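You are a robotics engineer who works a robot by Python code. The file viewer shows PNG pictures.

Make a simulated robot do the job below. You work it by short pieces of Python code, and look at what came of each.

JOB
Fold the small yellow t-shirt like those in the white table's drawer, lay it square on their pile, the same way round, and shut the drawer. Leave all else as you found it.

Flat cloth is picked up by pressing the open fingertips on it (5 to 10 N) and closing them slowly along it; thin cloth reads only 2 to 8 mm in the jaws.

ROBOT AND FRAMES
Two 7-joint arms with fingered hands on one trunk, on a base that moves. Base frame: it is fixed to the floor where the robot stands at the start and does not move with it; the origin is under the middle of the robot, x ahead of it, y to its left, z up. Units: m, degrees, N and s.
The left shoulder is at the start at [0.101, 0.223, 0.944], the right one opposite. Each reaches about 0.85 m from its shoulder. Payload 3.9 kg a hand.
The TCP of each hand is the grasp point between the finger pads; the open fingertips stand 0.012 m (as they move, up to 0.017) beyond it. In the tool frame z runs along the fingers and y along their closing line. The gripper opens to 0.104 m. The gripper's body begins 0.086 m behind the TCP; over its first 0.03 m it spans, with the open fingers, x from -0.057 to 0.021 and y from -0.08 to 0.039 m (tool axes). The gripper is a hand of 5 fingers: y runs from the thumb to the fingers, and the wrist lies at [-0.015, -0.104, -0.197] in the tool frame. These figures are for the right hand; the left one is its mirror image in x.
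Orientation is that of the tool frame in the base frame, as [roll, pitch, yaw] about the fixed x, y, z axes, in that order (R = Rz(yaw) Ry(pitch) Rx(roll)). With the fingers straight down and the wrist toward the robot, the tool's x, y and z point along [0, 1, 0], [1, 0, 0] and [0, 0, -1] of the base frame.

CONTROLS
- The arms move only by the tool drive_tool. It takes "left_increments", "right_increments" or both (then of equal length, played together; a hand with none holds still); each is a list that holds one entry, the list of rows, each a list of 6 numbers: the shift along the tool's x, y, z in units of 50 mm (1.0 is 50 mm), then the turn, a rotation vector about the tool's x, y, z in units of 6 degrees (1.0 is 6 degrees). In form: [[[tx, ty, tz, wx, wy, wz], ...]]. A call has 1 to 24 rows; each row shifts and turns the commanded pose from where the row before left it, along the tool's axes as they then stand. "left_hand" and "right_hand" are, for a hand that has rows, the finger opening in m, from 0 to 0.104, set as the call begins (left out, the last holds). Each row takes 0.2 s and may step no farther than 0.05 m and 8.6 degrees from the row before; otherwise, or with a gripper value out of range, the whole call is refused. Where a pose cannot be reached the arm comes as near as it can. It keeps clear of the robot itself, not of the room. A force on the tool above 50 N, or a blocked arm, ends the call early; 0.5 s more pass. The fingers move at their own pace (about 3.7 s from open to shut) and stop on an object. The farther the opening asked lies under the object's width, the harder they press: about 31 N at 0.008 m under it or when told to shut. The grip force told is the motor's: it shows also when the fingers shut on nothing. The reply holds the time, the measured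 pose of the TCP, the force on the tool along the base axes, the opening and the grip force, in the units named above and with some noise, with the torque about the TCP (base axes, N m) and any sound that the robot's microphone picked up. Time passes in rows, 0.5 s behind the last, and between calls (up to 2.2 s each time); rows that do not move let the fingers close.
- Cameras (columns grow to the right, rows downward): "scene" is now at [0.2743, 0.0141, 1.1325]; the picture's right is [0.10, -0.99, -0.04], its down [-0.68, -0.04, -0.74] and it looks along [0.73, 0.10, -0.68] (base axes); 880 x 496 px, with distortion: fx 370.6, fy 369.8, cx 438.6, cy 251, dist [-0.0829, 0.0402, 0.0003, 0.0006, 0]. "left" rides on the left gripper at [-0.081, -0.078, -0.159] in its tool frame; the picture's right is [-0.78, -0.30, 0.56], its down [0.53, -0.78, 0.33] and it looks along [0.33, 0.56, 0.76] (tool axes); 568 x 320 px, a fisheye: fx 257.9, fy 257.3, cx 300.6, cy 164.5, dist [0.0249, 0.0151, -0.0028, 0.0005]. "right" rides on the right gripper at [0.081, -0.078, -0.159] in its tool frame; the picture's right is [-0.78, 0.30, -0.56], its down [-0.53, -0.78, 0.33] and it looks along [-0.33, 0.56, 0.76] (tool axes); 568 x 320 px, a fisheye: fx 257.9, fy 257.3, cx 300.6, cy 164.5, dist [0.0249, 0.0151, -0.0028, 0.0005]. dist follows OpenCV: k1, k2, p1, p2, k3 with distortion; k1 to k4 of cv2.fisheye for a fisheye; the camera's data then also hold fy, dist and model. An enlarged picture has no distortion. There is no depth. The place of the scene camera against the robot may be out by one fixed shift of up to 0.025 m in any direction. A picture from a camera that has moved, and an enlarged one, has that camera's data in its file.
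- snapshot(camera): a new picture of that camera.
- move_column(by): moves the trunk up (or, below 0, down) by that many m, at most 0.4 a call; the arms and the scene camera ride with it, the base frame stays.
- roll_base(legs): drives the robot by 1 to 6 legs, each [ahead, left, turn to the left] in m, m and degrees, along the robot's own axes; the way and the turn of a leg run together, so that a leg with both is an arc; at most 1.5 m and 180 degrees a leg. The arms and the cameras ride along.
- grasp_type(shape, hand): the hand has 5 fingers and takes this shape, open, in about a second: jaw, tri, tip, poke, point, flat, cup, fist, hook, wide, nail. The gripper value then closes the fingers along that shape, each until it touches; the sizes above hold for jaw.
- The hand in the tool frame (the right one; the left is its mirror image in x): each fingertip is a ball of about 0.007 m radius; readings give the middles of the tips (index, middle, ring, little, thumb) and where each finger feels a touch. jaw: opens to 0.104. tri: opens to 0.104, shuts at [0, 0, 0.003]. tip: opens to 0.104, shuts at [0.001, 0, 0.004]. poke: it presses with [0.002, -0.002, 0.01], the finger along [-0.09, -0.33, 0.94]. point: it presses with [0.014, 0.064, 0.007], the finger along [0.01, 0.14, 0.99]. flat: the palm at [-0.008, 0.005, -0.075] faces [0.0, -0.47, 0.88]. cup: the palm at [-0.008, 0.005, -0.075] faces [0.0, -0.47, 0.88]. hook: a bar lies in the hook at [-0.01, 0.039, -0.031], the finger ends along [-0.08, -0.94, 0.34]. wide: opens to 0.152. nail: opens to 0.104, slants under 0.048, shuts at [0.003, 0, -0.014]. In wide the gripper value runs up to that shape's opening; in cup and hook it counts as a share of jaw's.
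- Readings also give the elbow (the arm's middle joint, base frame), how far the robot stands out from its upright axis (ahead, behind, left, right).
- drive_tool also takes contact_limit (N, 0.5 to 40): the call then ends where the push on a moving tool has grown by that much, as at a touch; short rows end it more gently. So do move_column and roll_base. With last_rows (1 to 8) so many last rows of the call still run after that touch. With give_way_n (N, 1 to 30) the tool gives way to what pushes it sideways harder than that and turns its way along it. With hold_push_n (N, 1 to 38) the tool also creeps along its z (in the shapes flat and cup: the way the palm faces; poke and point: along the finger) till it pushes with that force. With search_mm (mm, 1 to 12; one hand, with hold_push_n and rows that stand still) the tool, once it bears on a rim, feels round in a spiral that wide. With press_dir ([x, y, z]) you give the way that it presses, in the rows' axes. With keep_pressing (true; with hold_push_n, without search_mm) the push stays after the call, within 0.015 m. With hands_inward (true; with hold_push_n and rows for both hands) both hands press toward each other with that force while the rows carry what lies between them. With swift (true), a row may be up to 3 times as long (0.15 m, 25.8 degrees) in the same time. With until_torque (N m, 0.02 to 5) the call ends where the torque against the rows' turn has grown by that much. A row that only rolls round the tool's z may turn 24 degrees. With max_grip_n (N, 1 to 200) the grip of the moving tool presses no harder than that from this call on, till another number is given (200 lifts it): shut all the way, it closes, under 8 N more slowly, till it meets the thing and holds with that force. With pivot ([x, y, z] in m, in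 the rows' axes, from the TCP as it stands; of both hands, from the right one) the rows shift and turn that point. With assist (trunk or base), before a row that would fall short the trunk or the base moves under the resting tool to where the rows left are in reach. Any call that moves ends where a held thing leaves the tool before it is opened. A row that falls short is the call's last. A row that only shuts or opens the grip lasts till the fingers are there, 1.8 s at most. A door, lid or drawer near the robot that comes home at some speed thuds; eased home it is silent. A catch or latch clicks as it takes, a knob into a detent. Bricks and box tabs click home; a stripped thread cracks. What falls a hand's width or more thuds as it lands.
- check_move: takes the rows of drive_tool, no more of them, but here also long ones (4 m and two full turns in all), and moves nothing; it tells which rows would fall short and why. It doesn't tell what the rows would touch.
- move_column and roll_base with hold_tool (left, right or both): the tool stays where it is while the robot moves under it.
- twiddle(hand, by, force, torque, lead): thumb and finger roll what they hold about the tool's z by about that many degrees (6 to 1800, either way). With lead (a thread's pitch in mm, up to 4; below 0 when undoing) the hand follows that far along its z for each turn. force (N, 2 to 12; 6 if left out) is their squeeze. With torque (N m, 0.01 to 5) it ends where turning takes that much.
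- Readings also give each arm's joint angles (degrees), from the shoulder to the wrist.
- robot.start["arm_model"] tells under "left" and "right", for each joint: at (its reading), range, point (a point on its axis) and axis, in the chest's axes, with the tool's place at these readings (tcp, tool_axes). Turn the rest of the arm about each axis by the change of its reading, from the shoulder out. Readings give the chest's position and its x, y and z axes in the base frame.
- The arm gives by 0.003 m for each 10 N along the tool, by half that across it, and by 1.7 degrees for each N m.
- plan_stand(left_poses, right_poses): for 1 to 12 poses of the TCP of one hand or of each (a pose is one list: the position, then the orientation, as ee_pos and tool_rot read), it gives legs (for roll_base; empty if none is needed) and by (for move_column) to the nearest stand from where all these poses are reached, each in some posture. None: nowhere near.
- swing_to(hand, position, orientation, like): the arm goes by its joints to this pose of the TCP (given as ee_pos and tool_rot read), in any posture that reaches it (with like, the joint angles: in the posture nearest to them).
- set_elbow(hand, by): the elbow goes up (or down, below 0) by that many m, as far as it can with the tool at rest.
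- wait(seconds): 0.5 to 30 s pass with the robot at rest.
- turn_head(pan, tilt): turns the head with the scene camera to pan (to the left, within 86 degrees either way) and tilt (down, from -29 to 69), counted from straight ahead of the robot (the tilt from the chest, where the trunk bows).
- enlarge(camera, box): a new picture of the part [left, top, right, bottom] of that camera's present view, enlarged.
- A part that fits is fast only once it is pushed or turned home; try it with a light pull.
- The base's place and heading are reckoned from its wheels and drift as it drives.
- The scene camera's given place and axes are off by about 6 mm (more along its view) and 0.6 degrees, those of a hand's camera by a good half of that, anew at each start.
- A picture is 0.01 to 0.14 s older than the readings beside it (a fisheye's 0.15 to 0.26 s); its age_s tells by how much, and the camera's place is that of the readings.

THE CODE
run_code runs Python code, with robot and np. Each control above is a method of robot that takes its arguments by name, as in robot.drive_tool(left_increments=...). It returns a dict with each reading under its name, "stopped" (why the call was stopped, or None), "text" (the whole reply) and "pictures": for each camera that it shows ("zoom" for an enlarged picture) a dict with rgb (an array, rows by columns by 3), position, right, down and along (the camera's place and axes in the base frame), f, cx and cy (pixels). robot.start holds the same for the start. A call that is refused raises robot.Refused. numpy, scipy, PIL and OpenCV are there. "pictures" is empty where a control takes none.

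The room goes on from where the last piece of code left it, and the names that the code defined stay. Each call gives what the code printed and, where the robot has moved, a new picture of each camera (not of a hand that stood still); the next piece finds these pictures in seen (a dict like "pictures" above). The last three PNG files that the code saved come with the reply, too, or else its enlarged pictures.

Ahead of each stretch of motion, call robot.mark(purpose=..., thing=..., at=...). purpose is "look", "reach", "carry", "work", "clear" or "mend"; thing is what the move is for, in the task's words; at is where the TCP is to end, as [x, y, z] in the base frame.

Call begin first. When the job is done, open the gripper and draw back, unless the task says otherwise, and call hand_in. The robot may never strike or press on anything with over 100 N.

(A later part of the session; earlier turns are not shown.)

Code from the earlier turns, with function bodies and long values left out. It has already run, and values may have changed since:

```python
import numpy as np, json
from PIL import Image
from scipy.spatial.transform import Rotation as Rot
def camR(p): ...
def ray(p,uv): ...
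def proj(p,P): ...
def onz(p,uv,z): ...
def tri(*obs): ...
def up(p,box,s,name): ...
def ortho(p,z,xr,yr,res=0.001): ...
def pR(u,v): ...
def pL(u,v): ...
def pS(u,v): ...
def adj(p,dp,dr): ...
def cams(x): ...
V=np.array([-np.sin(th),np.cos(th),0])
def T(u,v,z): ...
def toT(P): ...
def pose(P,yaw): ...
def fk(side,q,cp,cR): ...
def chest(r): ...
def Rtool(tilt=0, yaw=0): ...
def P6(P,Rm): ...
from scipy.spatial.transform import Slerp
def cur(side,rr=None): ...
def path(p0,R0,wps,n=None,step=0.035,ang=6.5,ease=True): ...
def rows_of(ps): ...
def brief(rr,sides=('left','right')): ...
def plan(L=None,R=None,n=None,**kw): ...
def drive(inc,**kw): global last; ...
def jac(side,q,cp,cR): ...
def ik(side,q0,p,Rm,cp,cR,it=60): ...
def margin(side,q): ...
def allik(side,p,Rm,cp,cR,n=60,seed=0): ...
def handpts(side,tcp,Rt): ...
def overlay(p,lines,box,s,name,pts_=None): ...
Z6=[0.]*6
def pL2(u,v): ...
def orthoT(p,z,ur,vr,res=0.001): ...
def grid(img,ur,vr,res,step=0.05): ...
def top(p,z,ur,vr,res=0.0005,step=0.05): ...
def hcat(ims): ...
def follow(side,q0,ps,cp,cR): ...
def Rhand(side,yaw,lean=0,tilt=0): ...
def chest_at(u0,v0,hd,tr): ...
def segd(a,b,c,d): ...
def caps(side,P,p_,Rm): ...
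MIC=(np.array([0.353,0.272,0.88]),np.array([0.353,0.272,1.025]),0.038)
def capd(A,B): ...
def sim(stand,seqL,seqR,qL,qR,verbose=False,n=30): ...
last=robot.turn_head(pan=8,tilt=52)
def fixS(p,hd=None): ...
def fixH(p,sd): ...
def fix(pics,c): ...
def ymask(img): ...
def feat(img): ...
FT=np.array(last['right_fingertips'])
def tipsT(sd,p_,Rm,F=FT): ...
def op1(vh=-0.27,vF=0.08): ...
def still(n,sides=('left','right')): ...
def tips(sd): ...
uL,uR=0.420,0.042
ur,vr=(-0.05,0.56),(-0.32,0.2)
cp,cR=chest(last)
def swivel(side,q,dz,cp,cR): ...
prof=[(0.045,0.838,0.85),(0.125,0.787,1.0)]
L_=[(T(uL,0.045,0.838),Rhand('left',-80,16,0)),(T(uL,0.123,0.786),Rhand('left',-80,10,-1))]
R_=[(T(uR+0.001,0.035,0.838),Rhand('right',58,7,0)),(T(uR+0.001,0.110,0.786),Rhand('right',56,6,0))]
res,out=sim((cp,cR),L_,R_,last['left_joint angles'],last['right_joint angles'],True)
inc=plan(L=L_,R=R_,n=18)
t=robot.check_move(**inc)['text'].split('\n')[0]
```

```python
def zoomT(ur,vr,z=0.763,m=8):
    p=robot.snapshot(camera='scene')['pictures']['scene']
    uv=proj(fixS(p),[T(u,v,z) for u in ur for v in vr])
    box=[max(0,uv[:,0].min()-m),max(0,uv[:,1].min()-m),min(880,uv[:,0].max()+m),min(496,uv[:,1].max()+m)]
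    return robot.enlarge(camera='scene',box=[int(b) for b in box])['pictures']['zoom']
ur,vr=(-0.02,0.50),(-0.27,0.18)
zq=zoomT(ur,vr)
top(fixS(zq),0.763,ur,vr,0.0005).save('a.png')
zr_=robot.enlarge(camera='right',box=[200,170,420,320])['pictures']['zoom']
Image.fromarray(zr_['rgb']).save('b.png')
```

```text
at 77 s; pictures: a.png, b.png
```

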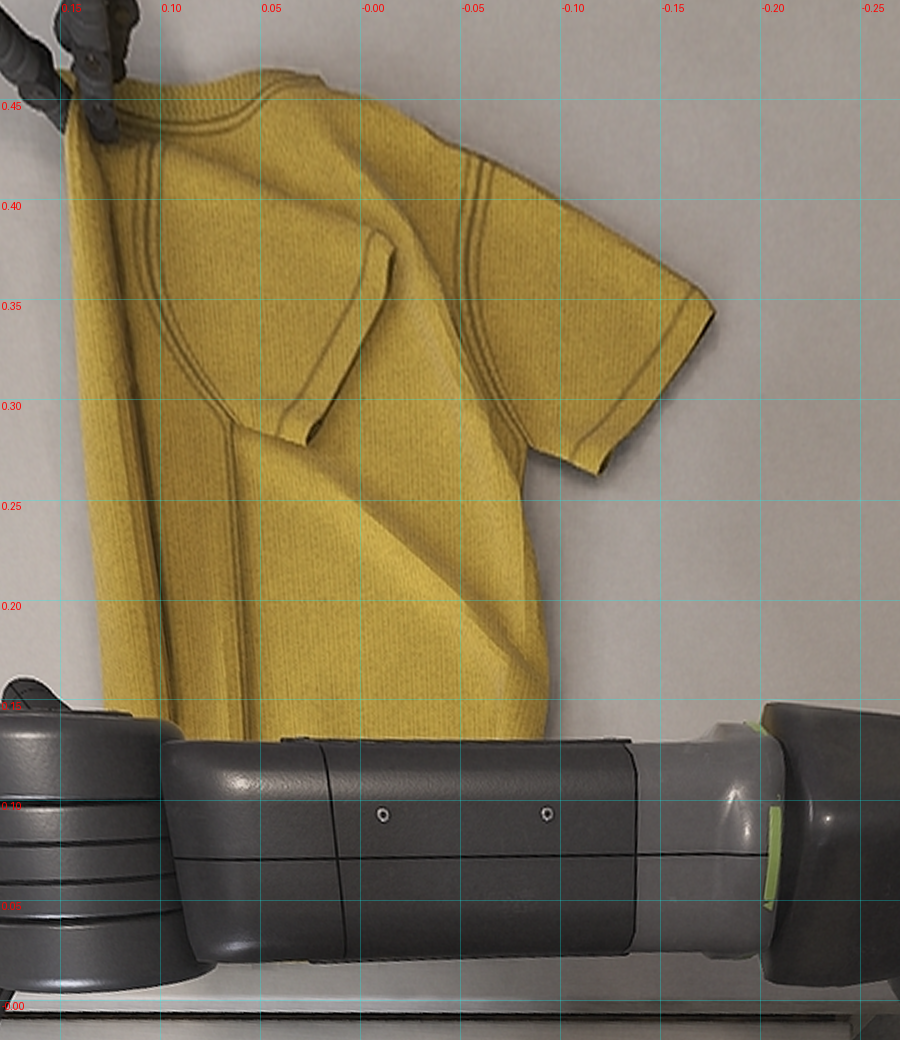

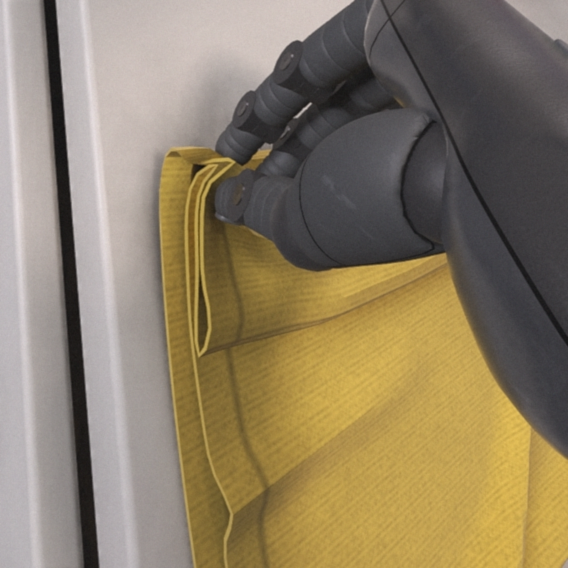

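```python
robot.mark(purpose='clear',thing='yellow t-shirt',at=T(0.40,0.0,0.90).tolist())
pl,Rl=cur('left'); pr,Rr=cur('right')
inc=plan(L=[(pl+0.010*V,Rl)],R=[(pr+0.010*V,Rr)],n=7,ease=False)
print(robot.check_move(**inc)['text'].split('\n')[0])
drive(inc,left_hand=0.04,right_hand=0.04)
pl,Rl=cur('left'); pr,Rr=cur('right')
L_=[(pl+[0,0,0.05]+0.004*V,Rl),(T(0.39,0.02,0.88),Rhand('left',-80,10,1)),(T(0.35,-0.13,0.87),Rhand('left',-80,8,1))]
R_=[(pr+[0,0,0.05]+0.002*V,Rr),(T(0.04,0.01,0.88),Rhand('right',60,6,0)),(T(0.04,-0.14,0.87),Rhand('right',70,6,0))]
res,out=sim(chest(last),L_,R_,last['left_joint angles'],last['right_joint angles'],True)
inc=plan(L=L_,R=R_,n=16); t=robot.check_move(**inc)['text'].split('\n')[0]; print(t,res.min(0))
if res[:,5].min()>0.04 and t.startswith('every'):
    robot.mark(purpose='reach',thing='yellow t-shirt',at=T(0.35,-0.15,0.775).tolist())
    drive(inc)
```

```text
every row is in reach
t 79.3 stopped None base [0.3012, -0.206, 4.0] chest [0.2939, -0.203, 1.1307]
  left T [0.4204 0.1338 0.7852] rot [-178.9, -10.1, 26.1] F [0.0, -0.6, -0.1] gap 0.0403 gf 0.1 elbowT [0.0893 0.2597 1.06  ] q [78.4, 44.0, -87.0, 42.0, 124.2, -58.7, -87.5]
  right T [0.0434 0.12   0.7857] rot [-179.8, 5.8, 162.1] F [0.5, -0.3, -0.1] gap 0.0398 gf 0.0 elbowT [-0.0187 -0.266   0.951 ] q [58.9, -18.4, -92.0, 89.6, 29.1, -72.5, 37.9]
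  | left joints allow a turn about the tool's z of: [10.0, -30.0]
  | right joints allow a turn about the tool's z of: [0.0, -60.0]
[ 0.     0.    41.426  2.956  0.05   0.061  0.216 45.693 92.261] qL [ 84.  46. -88.  46. 123. -62. -83.] qR [ 63. -20. -87.  92.  33. -78.  37.] elL [0.09 0.27 1.08]
[  0.      0.     48.633  21.24    0.094   0.07    0.16   67.296 114.943] qL [ 90.  46. -92.  67. 115. -53. -60.] qR [ 67.  -2. -80. 115.  42. -83.  33.] elL [0.09 0.27 1.11]
[  0.      0.     48.699  14.748   0.141   0.113   0.195  72.833 129.252] qL [ 92.  32. -98.  73. 106. -44. -38.] qR [ 66.  29. -75. 129.  58. -71.  11.] elL [0.12 0.2  1.11]
every row is in reach [ 0.      0.     40.1647  2.9564  0.0499  0.0598  0.1597 42.9747 90.2678]
t 83.1 stopped None base [0.3012, -0.206, 4.0] chest [0.2946, -0.2054, 1.1302]
  left T [ 0.3499 -0.1308  0.8715] rot [178.9, -8.1, 26.3] F [0.0, 0.0, -0.2] gap 0.0403 gf 0.1 elbowT [0.122  0.2003 1.118 ] q [93.2, 33.1, -99.0, 74.1, 106.5, -43.6, -36.9]
  right T [ 0.0391 -0.1398  0.8704] rot [179.7, 6.2, 176.2] F [0.1, 0.0, -0.1] gap 0.0398 gf 0.1 elbowT [-0.0449 -0.5354  1.036 ] q [76.0, 30.0, -84.6, 130.0, 58.8, -62.8, 16.9]
  | left joints allow a turn about the tool's z of: [60.0, -20.0]
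  | right joints allow a turn about the tool's z of: [70.0, -200.0]
at 83 s; pictures: scene, right, left
```

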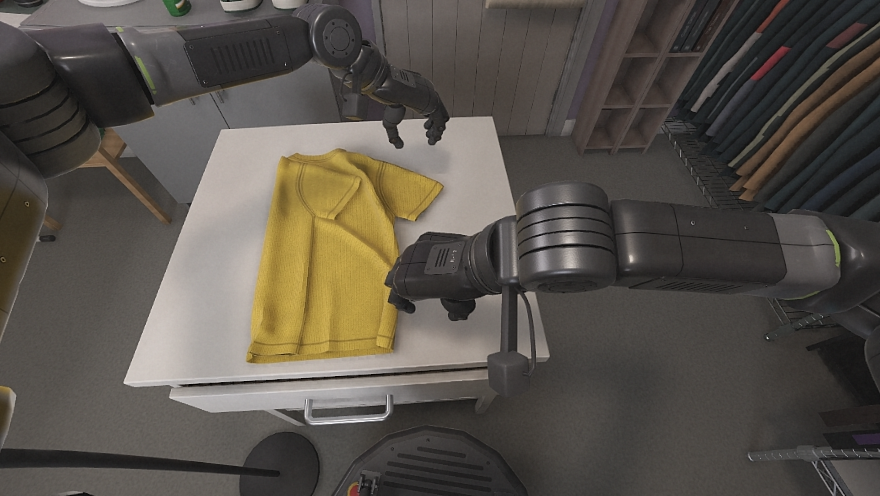

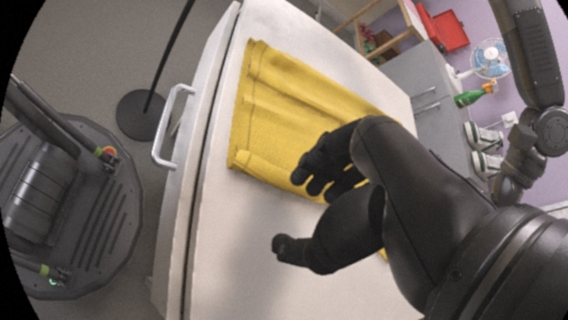

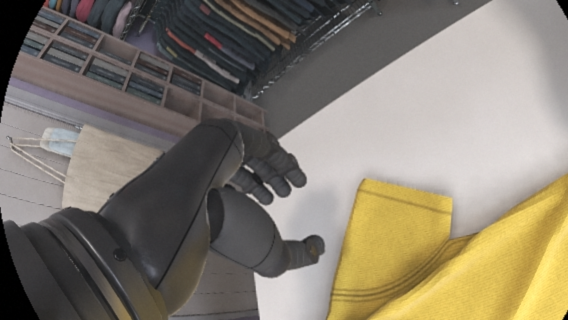

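```python
ur,vr=(-0.02,0.50),(-0.22,0.20)
zq=zoomT(ur,vr)
hcat([top(fixS(zq),0.764,ur,vr,0.0005)]).save('a.png')
zr_=robot.enlarge(camera='right',box=[200,30,330,200])['pictures']['zoom']
Image.fromarray(zr_['rgb']).save('b.png')
Image.fromarray(robot.enlarge(camera='scene',box=[240,290,410,375])['pictures']['zoom']['rgb']).save('c.png')
```

```text
at 83 s; pictures: a.png, b.png, c.png
```

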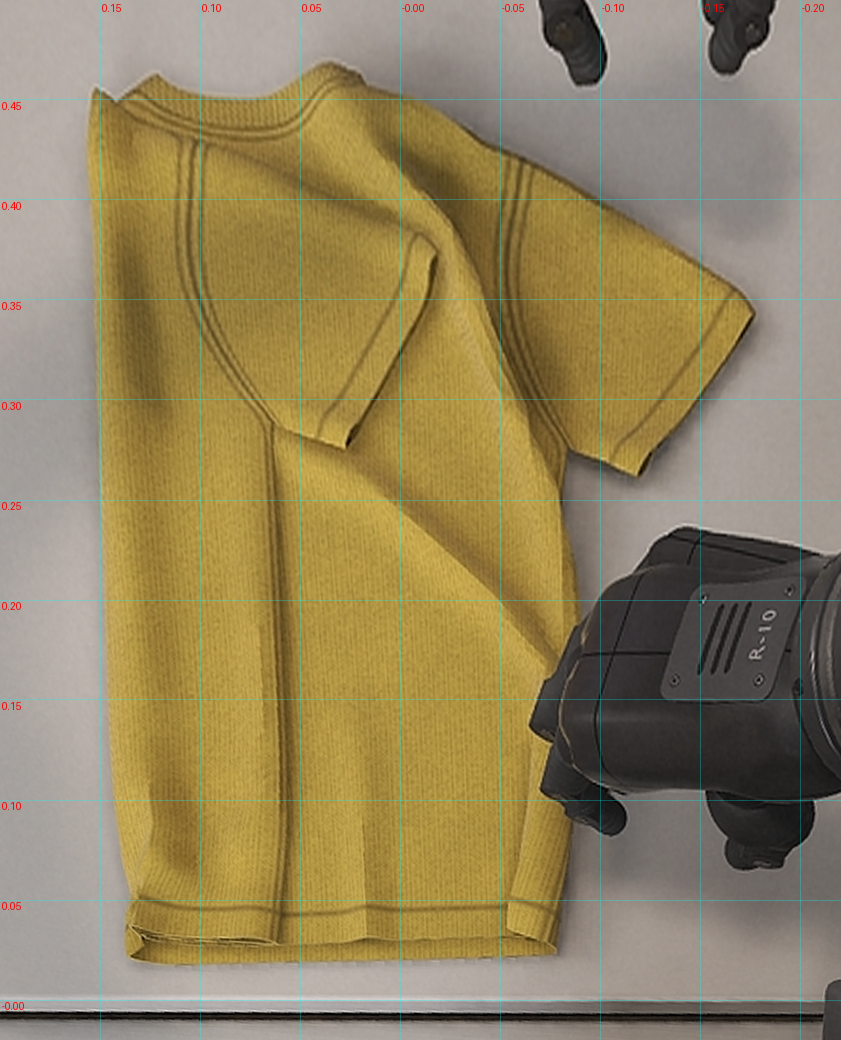

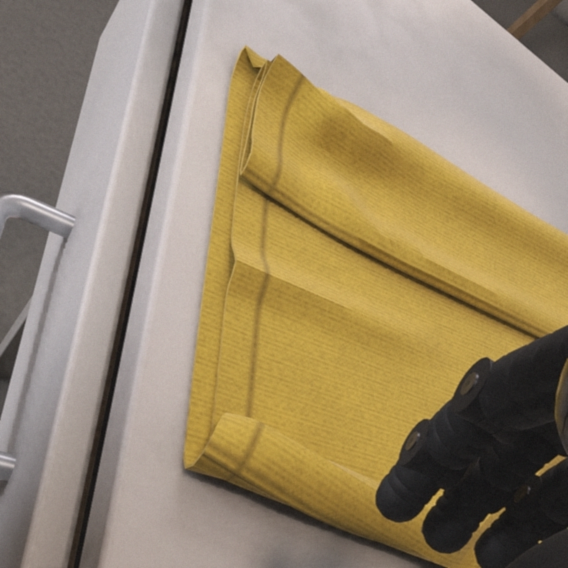

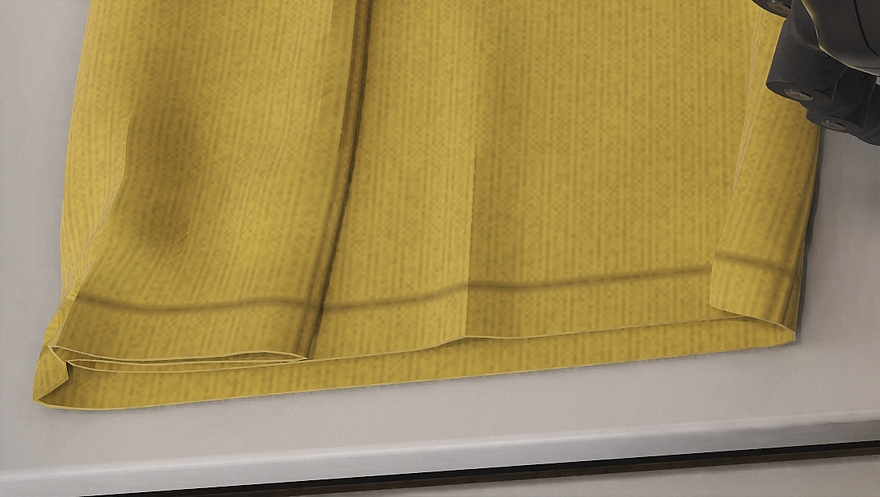

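```python
RL=Rhand('left',-82,8,1.5); RR=Rhand('right',78,6,1)
gL=T(0.334,-0.157,0.775); gR=T(0.050,-0.070,0.775)
F35=FT.copy(); F35[:4,1]-=0.0075; F35[4,1]+=0.0075
print(tipsT('left',gL,RL,F35)); print(tipsT('right',gR,RR,F35))
inc=plan(L=[(gL-0.05*RL[:,2],RL),(gL-0.012*RL[:,2],RL)],R=[(gR-0.05*RR[:,2]-0.01*V,RR),(gR-0.014*RR[:,2],RR)],n=8)
print(robot.check_move(**inc)['text'].split('\n')[0])
robot.mark(purpose='reach',thing='yellow t-shirt',at=gL.tolist())
drive(inc,left_hand=0.035,right_hand=0.035)
drive(still(8),hold_push_n=7)
print(tips('left'));print(tips('right'))
```

```text
[[ 0.3319 -0.1816  0.7707]
 [ 0.3489 -0.1803  0.7726]
 [ 0.3648 -0.178   0.7789]
 [ 0.3763 -0.1771  0.7931]
 [ 0.3312 -0.1322  0.7722]]
[[ 0.0494 -0.0453  0.7707]
 [ 0.0664 -0.0479  0.772 ]
 [ 0.0824 -0.0512  0.7778]
 [ 0.0942 -0.0529  0.7915]
 [ 0.0454 -0.0945  0.7724]]
every row is in reach
t 85.1 stopped None base [0.3012, -0.206, 4.0] chest [0.2946, -0.2054, 1.1311]
  left T [ 0.3314 -0.1571  0.7865] rot [178.6, -7.6, 24.4] F [-0.1, 0.0, -0.2] gap 0.0361 gf 0.1 elbowT [0.1235 0.1769 1.073 ] q [84.3, 28.6, -100.2, 70.5, 104.1, -36.3, -39.8]
  right T [ 0.0488 -0.0705  0.7887] rot [179.3, 6.1, -176.0] F [0.8, 0.1, -0.1] gap 0.0336 gf 0.1 elbowT [-0.027  -0.4739  0.986 ] q [67.9, 17.9, -91.9, 115.1, 51.7, -55.0, 8.3]
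  | left joints allow a turn about the tool's z of: [50.0, -10.0]
  | right joints allow a turn about the tool's z of: [90.0, -190.0]
t 87.2 stopped None base [0.3012, -0.206, 4.0] chest [0.2926, -0.2059, 1.1312]
  left T [ 0.3341 -0.1575  0.773 ] rot [178.7, -7.8, 24.5] F [-1.4, -0.4, 7.5] gap 0.0354 gf 0.0 elbowT [0.1225 0.1699 1.063 ] q [82.3, 27.4, -99.3, 67.8, 104.3, -36.1, -41.8]
  right T [ 0.0505 -0.07    0.7734] rot [178.7, 6.2, -175.9] F [0.8, 0.0, 7.5] gap 0.034 gf 0.0 elbowT [-0.0311 -0.4738  0.978 ] q [66.3, 18.1, -92.7, 113.1, 50.5, -52.7, 6.8]
  | left_mean force: [-0.47, -0.32, 2.97]
  | left_touch: [-, -, -, -, [-0.0043, -0.0294, 0.0119]]
  | right_mean force: [0.5, -0.05, 2.91]
  | right_touch: [-, -, -, -, [0.0044, -0.0287, 0.0126]]
  | left joints allow a turn about the tool's z of: [50.0, -10.0]
  | right joints allow a turn about the tool's z of: [100.0, -190.0]
[[ 0.3327 -0.1829  0.7683]
 [ 0.3489 -0.18    0.7714]
 [ 0.3647 -0.1789  0.7771]
 [ 0.3772 -0.1779  0.7913]
 [ 0.3314 -0.1326  0.7695]]
[[ 0.0501 -0.0455  0.769 ]
 [ 0.0663 -0.0487  0.7717]
 [ 0.0824 -0.0505  0.7768]
 [ 0.096  -0.0527  0.7905]
 [ 0.0456 -0.0944  0.7693]]
at 87 s; pictures: scene, right, left
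```

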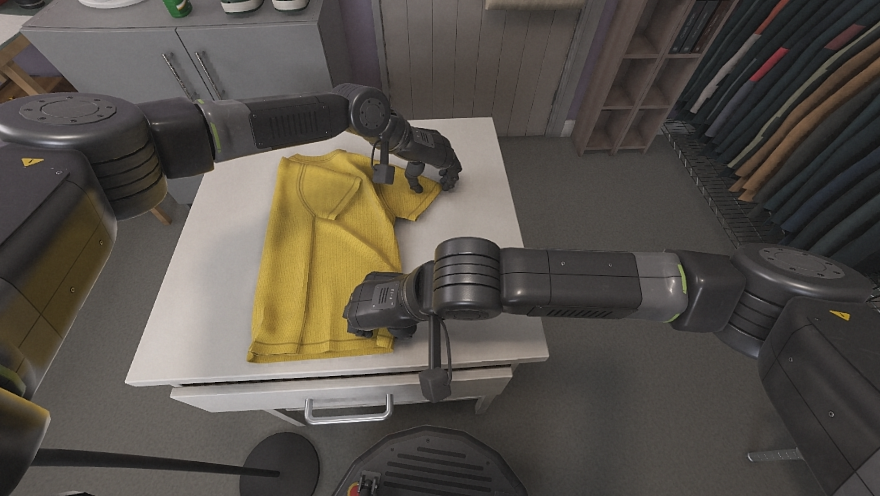

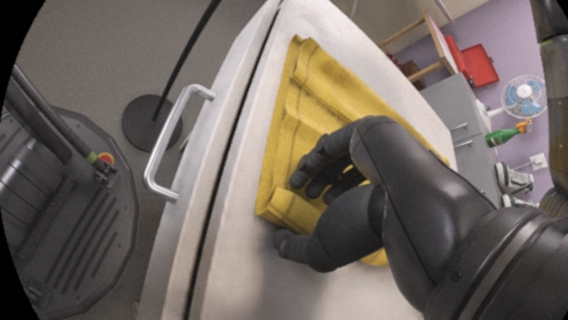

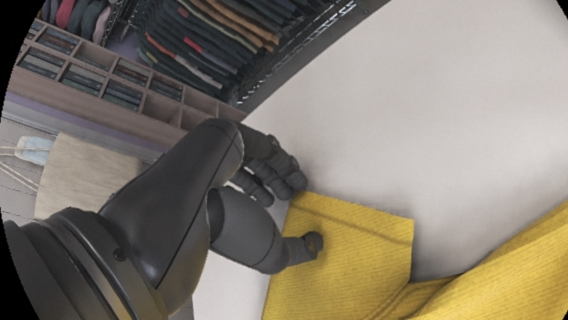

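```python
def shiftrows(sd,d,n,pad=0):
    Rm=cur(sd)[1]; return [[*map(float,Rm.T@d/n/0.05),0.,0.,0.]]*n+[Z6]*pad
robot.mark(purpose='work',thing='yellow t-shirt',at=T(0.338,0.105,0.787).tolist())
drive({'left_increments':[shiftrows('left',0.002*V,6,3)],'right_increments':[shiftrows('right',0.014*V,6,3)]},hold_push_n=7,left_hand=0.0,right_hand=0.0)
print(tips('left'));print(tips('right'))
up(robot.snapshot(camera='right')['pictures']['right'],(200,100,400,300),4,'a.png')
up(robot.snapshot(camera='left')['pictures']['left'],(220,120,440,320),4,'b.png')
```

```text
t 89.5 stopped None base [0.3012, -0.206, 4.0] chest [0.2929, -0.2057, 1.1312]
  left T [ 0.3351 -0.1558  0.7732] rot [178.4, -7.9, 24.5] F [-0.2, 0.7, 7.6] gap 0.0 gf 31.2 elbowT [0.1221 0.1721 1.062 ] q [82.1, 27.7, -98.9, 67.9, 104.4, -36.0, -42.3]
  right T [ 0.0507 -0.0553  0.7744] rot [178.8, 6.2, -176.0] F [1.1, -0.3, 8.2] gap 0.0 gf 31.3 elbowT [-0.026  -0.4597  0.975 ] q [66.0, 15.4, -92.5, 111.8, 49.7, -53.8, 8.0]
  | left_mean force: [0.05, -0.53, 7.14]
  | left_touch: [[-0.0109, 0.0065, 0.0121], -, -, -, [-0.0032, -0.0128, 0.0136]]
  | right_mean force: [2.08, 0.5, 8.22]
  | left joints allow a turn about the tool's z of: [50.0, -10.0]
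  | right joints allow a turn about the tool's z of: [100.0, -190.0]
[[ 0.329  -0.1615  0.7673]
 [ 0.3468 -0.1559  0.7697]
 [ 0.3616 -0.152   0.7759]
 [ 0.3749 -0.1514  0.7919]
 [ 0.3347 -0.1482  0.7684]]
[[ 0.0464 -0.0473  0.7685]
 [ 0.0633 -0.0533  0.7711]
 [ 0.0779 -0.0613  0.7781]
 [ 0.0903 -0.0618  0.7906]
 [ 0.0508 -0.0618  0.7703]]
at 90 s; pictures: scene, right, left, a.png, b.png
```

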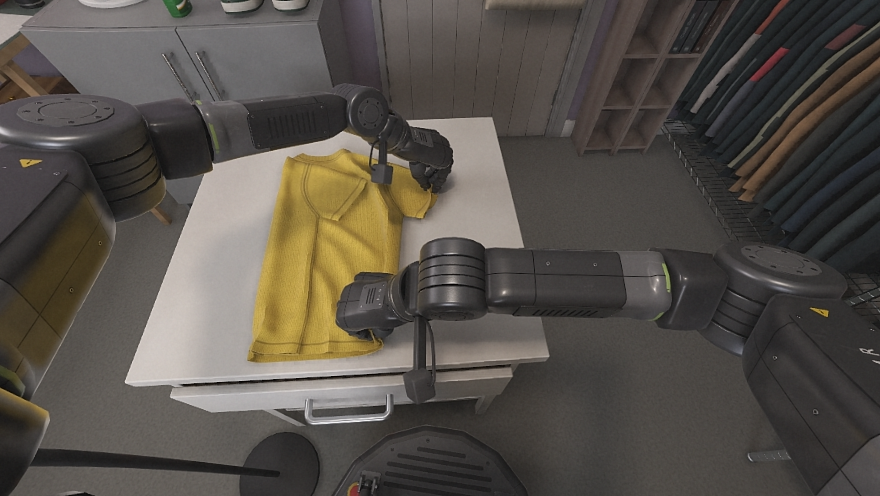

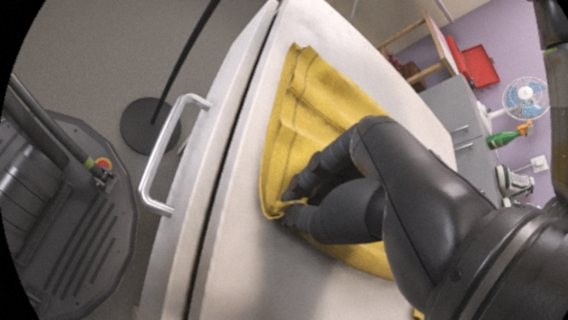

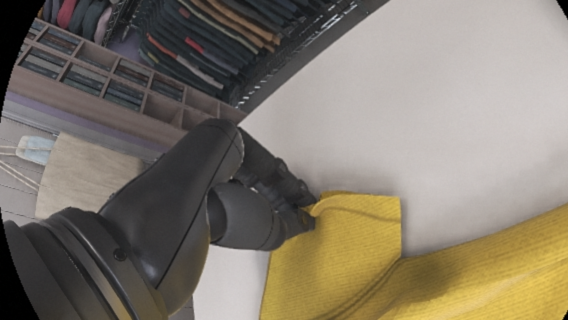

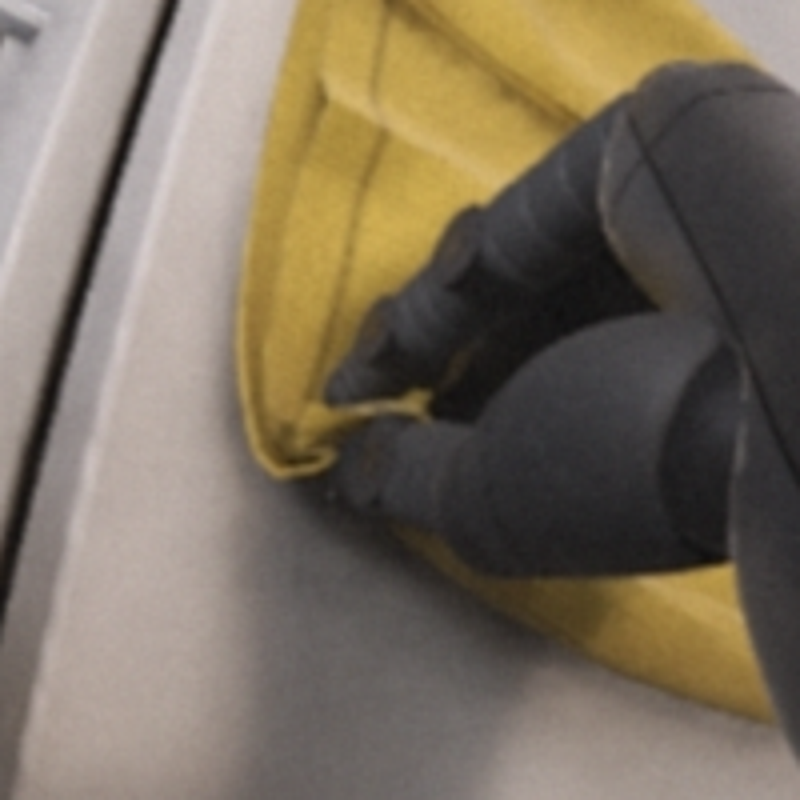

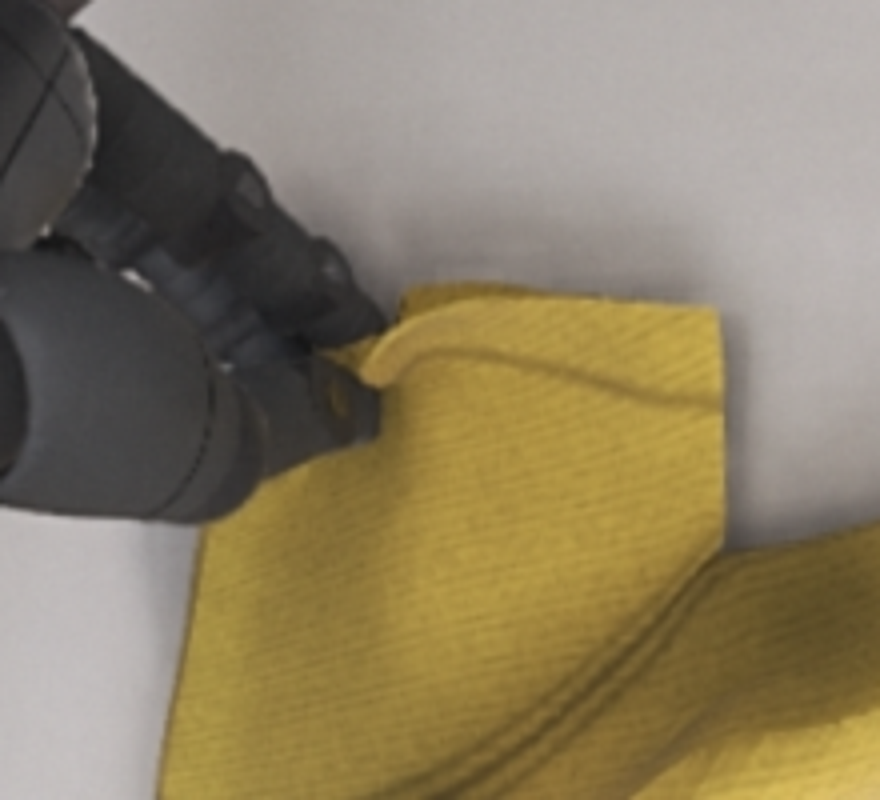

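```python
zq=zoomT(ur,vr)
top(fixS(zq),0.764,ur,vr,0.0005).save('a.png')
```

```text
at 90 s; pictures: a.png
```

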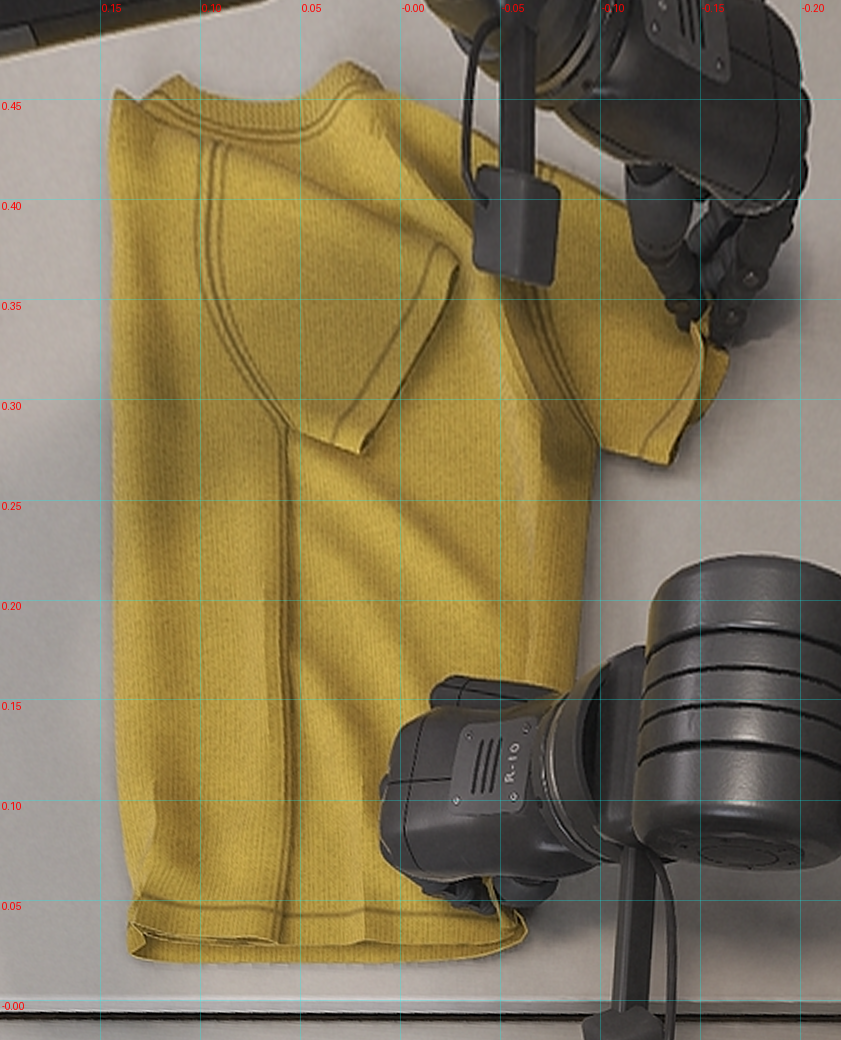

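```python
def arc(p0,p1,h,Rfun,n=20):
    out=[]
    t=np.linspace(0,1,n+1); t=t-0.5*np.sin(2*np.pi*t)/(2*np.pi)
    for s in t:
        a=np.pi*s; w=(1-np.cos(a))/2; w=0.75*w+0.25*s
        out.append((p0+(p1-p0)*w+np.array([0,0,h*np.sin(a)]),Rfun(s)))
    return out
def slerp2(Ra,Rb):
    S=Slerp([0,1],Rot.from_matrix([Ra,Rb])); return lambda s:S(np.clip(s,0,1)).as_matrix()
pl,Rl=cur('left'); pr,Rr=cur('right')
psL=arc(pl,T(0.338,0.084,0.790),0.095,slerp2(Rl,Rhand('left',-85,0,12)),22)
psR=arc(pr,T(0.050,0.010,0.786),0.024,slerp2(Rr,Rhand('right',76,6,-20)),22)
def simps(psL,psR):
    cp,cR=chest(last); fl=follow('left',last['left_joint angles'],psL,cp,cR); fr=follow('right',last['right_joint angles'],psR,cp,cR)
    res=np.array([[l[1],r_[1],margin('left',l[0]),margin('right',r_[0]),capd(caps('left',*l[2:]),caps('right',*r_[2:])),capd(caps('left',*l[2:]),[MIC])] for l,r_ in zip(fl,fr)])
    print('err',res[:,:2].max(0),'min margins L,R, arm-arm, post',res[:,2:].min(0),'end q',fl[-1][0].round(),fr[-1][0].round(),'elbowL',toT(fl[-1][2][3]))
    inc={'left_increments':[rows_of(psL)],'right_increments':[rows_of(psR)]}
    t=robot.check_move(**inc)['text'].split('\n')[0]; print(t)
    return inc,res,t.startswith('every')
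inc,res,ok=simps(psL,psR)
```

```text
err [0.0002 0.0002] min margins L,R, arm-arm, post [29.0054 12.8316  0.1042  0.0254] end q [ 71.  51. -82.  57. 135. -63. -88.] [ 73. -10. -94.  92.  59. -75.  15.] elbowL [0.0577 0.2977 1.0459]
every row is in reach
at 90 s; pictures: scene
```

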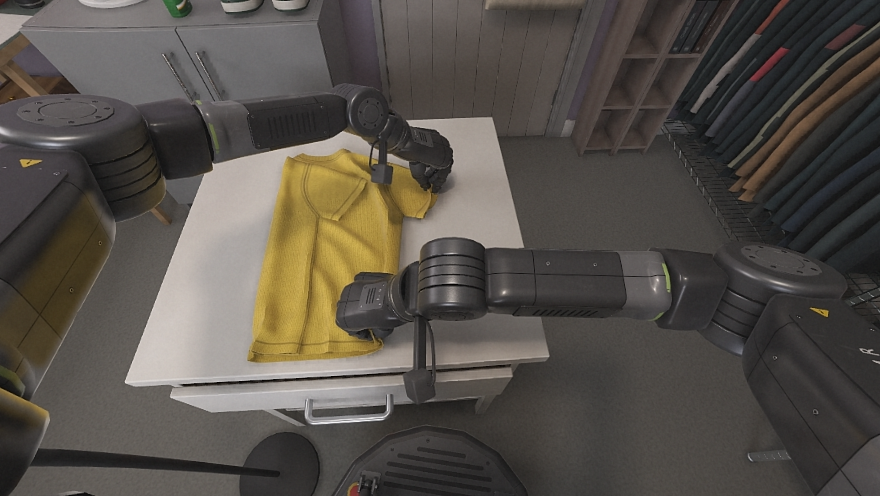

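```python
psL=arc(pl,T(0.338,0.084,0.790),0.095,slerp2(Rl,Rhand('left',-88,-7,2)),22)
inc,res,ok=simps(psL,psR)
if ok and res[:,5].min()>0.045:
    drive(inc)
    zq=zoomT(ur,vr); top(fixS(zq),0.764,ur,vr,0.0005).save('a.png')
```

```text
err [0.0002 0.0002] min margins L,R, arm-arm, post [35.2307 12.8316  0.1042  0.0577] end q [ 78.  44. -88.  48. 129. -72. -81.] [ 73. -10. -94.  92.  59. -75.  15.] elbowL [0.0865 0.2598 1.0588]
every row is in reach
t 94.6 stopped None base [0.3012, -0.206, 4.0] chest [0.2944, -0.2035, 1.1296]
  left T [0.3384 0.0848 0.7849] rot [177.9, 7.3, 18.0] F [0.2, 0.0, 0.7] gap 0.0 gf 14.5 elbowT [0.0867 0.2615 1.057 ] q [77.8, 44.4, -87.8, 48.9, 128.4, -72.1, -80.8]
  right T [0.0499 0.009  0.7814] rot [-159.7, 5.7, -177.9] F [0.7, -0.6, 0.9] gap 0.0 gf 30.5 elbowT [ 0.0139 -0.3223  0.995 ] q [70.2, -9.7, -91.9, 92.6, 56.7, -78.3, 13.6]
  | left joints allow a turn about the tool's z of: [20.0, -210.0]
  | right joints allow a turn about the tool's z of: [60.0, -60.0]
at 95 s; pictures: scene, right, left, a.png
```

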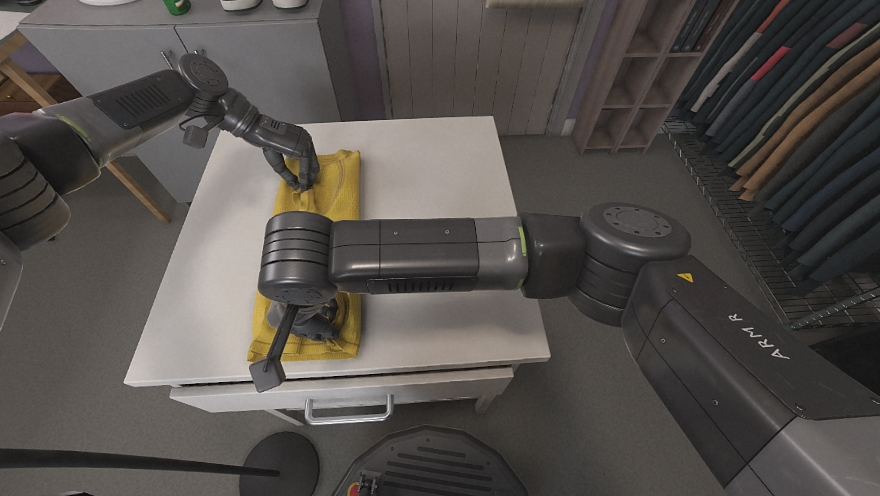

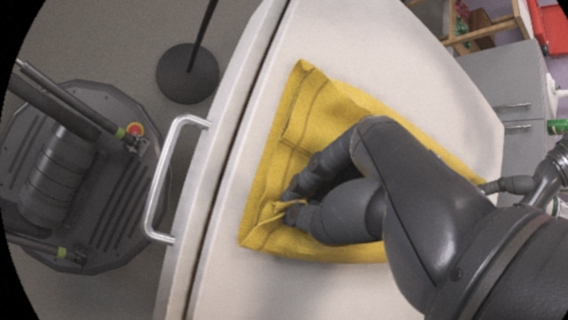

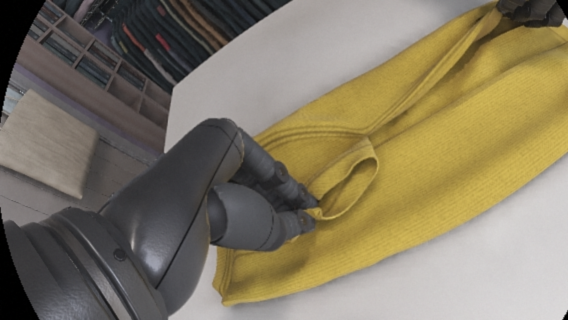

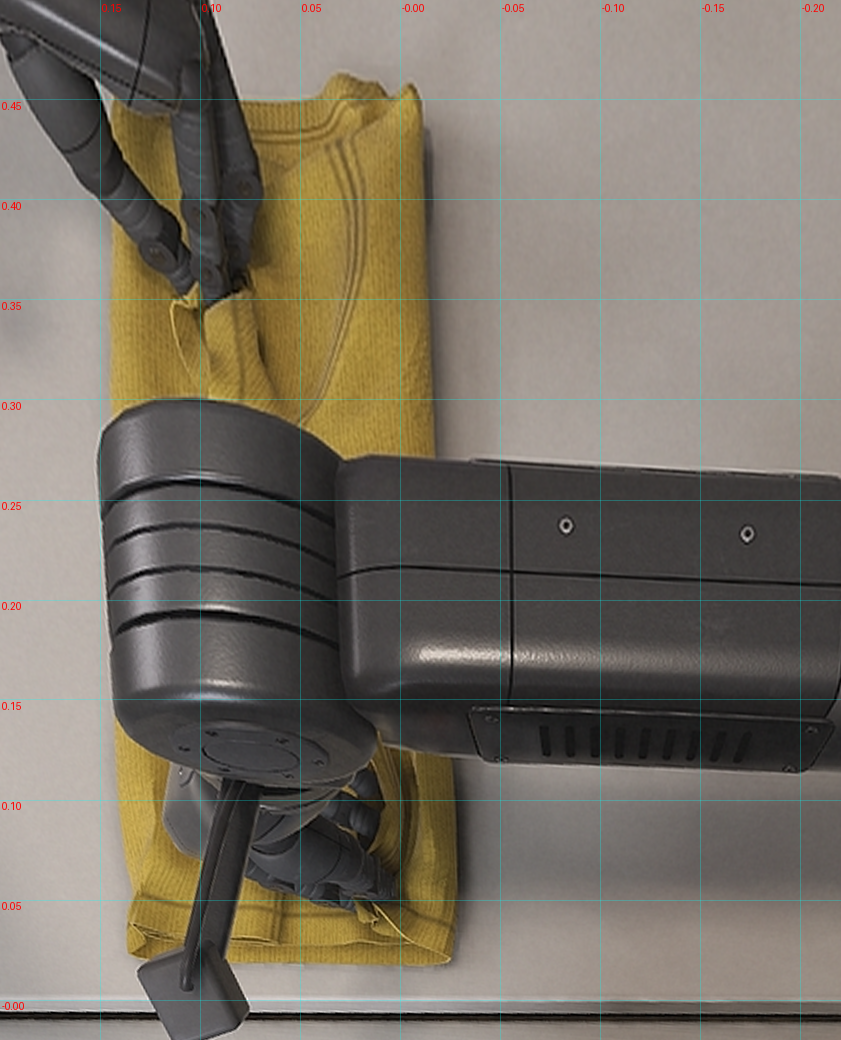

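```python
Image.fromarray(robot.enlarge(camera='left',box=[210,100,420,310])['pictures']['zoom']['rgb']).save('a.png')
Image.fromarray(robot.enlarge(camera='scene',box=[260,140,380,220])['pictures']['zoom']['rgb']).save('b.png')
pL_=robot.snapshot(camera='left')['pictures']['left']
hcat([top(fixH(pL_,'left'),0.770,ur,vr,0.001),top(fixS(zq),0.770,ur,vr,0.001)]).save('c.png')
print(last['left_fingertips'])
```

```text
[[-0.0068, 0.0027, 0.004], [0.0115, 0.0014, 0.0045], [0.0269, 0.0, 0.001], [0.0422, 0.0017, -0.013], [0.0004, -0.0079, 0.0037]]
at 95 s; pictures: a.png, b.png, c.png
```

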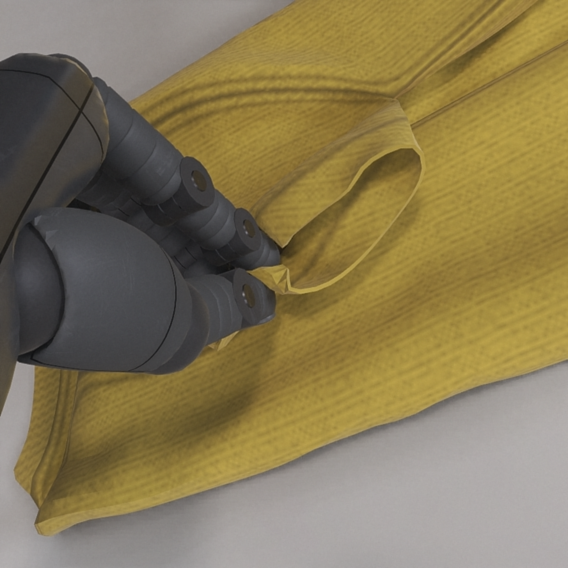

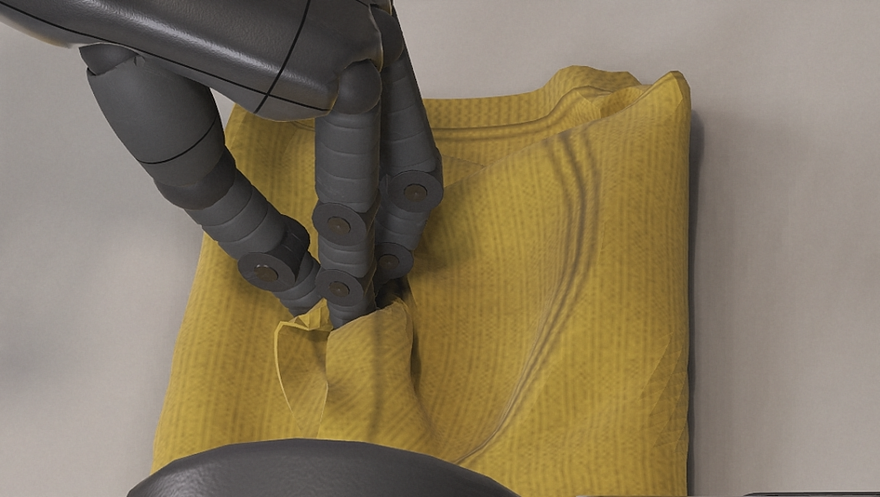

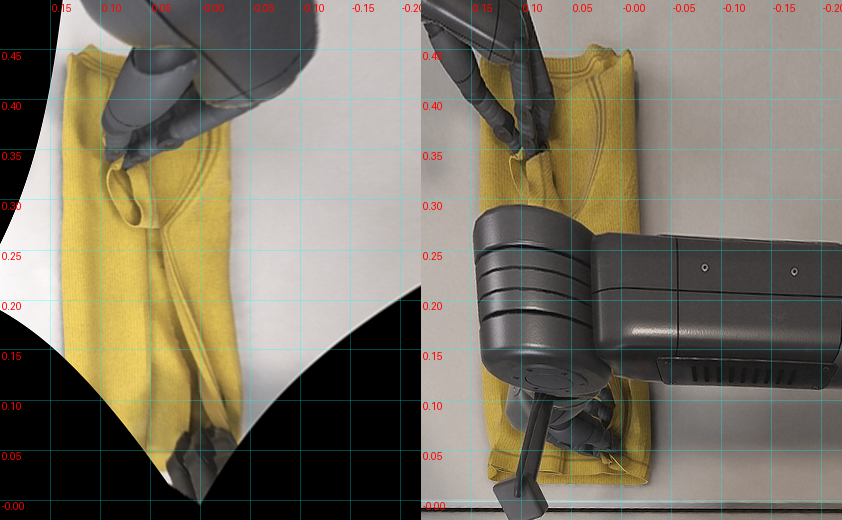

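```python
pl,Rl=cur('left')
Rl2=Rhand('left',-88,-2,6)
wl=[(T(0.338,0.045,0.835),Rl),(T(0.338,-0.035,0.853),Rl2),(T(0.340,0.015,0.838),Rl2),(T(0.340,0.056,0.792),Rl2)]
psL=path(pl,Rl,wl,n=20); psR=[cur('right')]*21
inc,res,ok=simps(psL,psR)
if ok and res[:,5].min()>0.04:
    robot.mark(purpose='work',thing='yellow t-shirt',at=wl[-1][0].tolist())
    drive({'left_increments':inc['left_increments']})
    zq=zoomT(ur,vr); pL_=robot.snapshot(camera='left')['pictures']['left']
    hcat([top(fixS(zq),0.768,ur,vr,0.0005),top(fixH(pL_,'left'),0.768,ur,vr,0.0005)]).save('a.png')
```

```text
err [0.0002 0.    ] min margins L,R, arm-arm, post [35.2021 13.288   0.1194  0.0488] end q [ 76.  47. -86.  57. 129. -64. -80.] [ 70. -10. -92.  92.  57. -78.  13.] elbowL [0.0792 0.2757 1.0531]
every row is in reach
t 99.3 stopped None base [0.3012, -0.206, 4.0] chest [0.2944, -0.2034, 1.1299]
  left T [0.3401 0.0557 0.7917] rot [174.0, 1.9, 18.2] F [0.1, -0.3, 0.0] gap 0.0 gf 14.2 elbowT [0.0785 0.2764 1.056 ] q [76.7, 47.3, -86.4, 58.0, 129.0, -63.5, -80.2]
  | left joints allow a turn about the tool's z of: [40.0, -40.0]
at 99 s; pictures: scene, left, a.png
```

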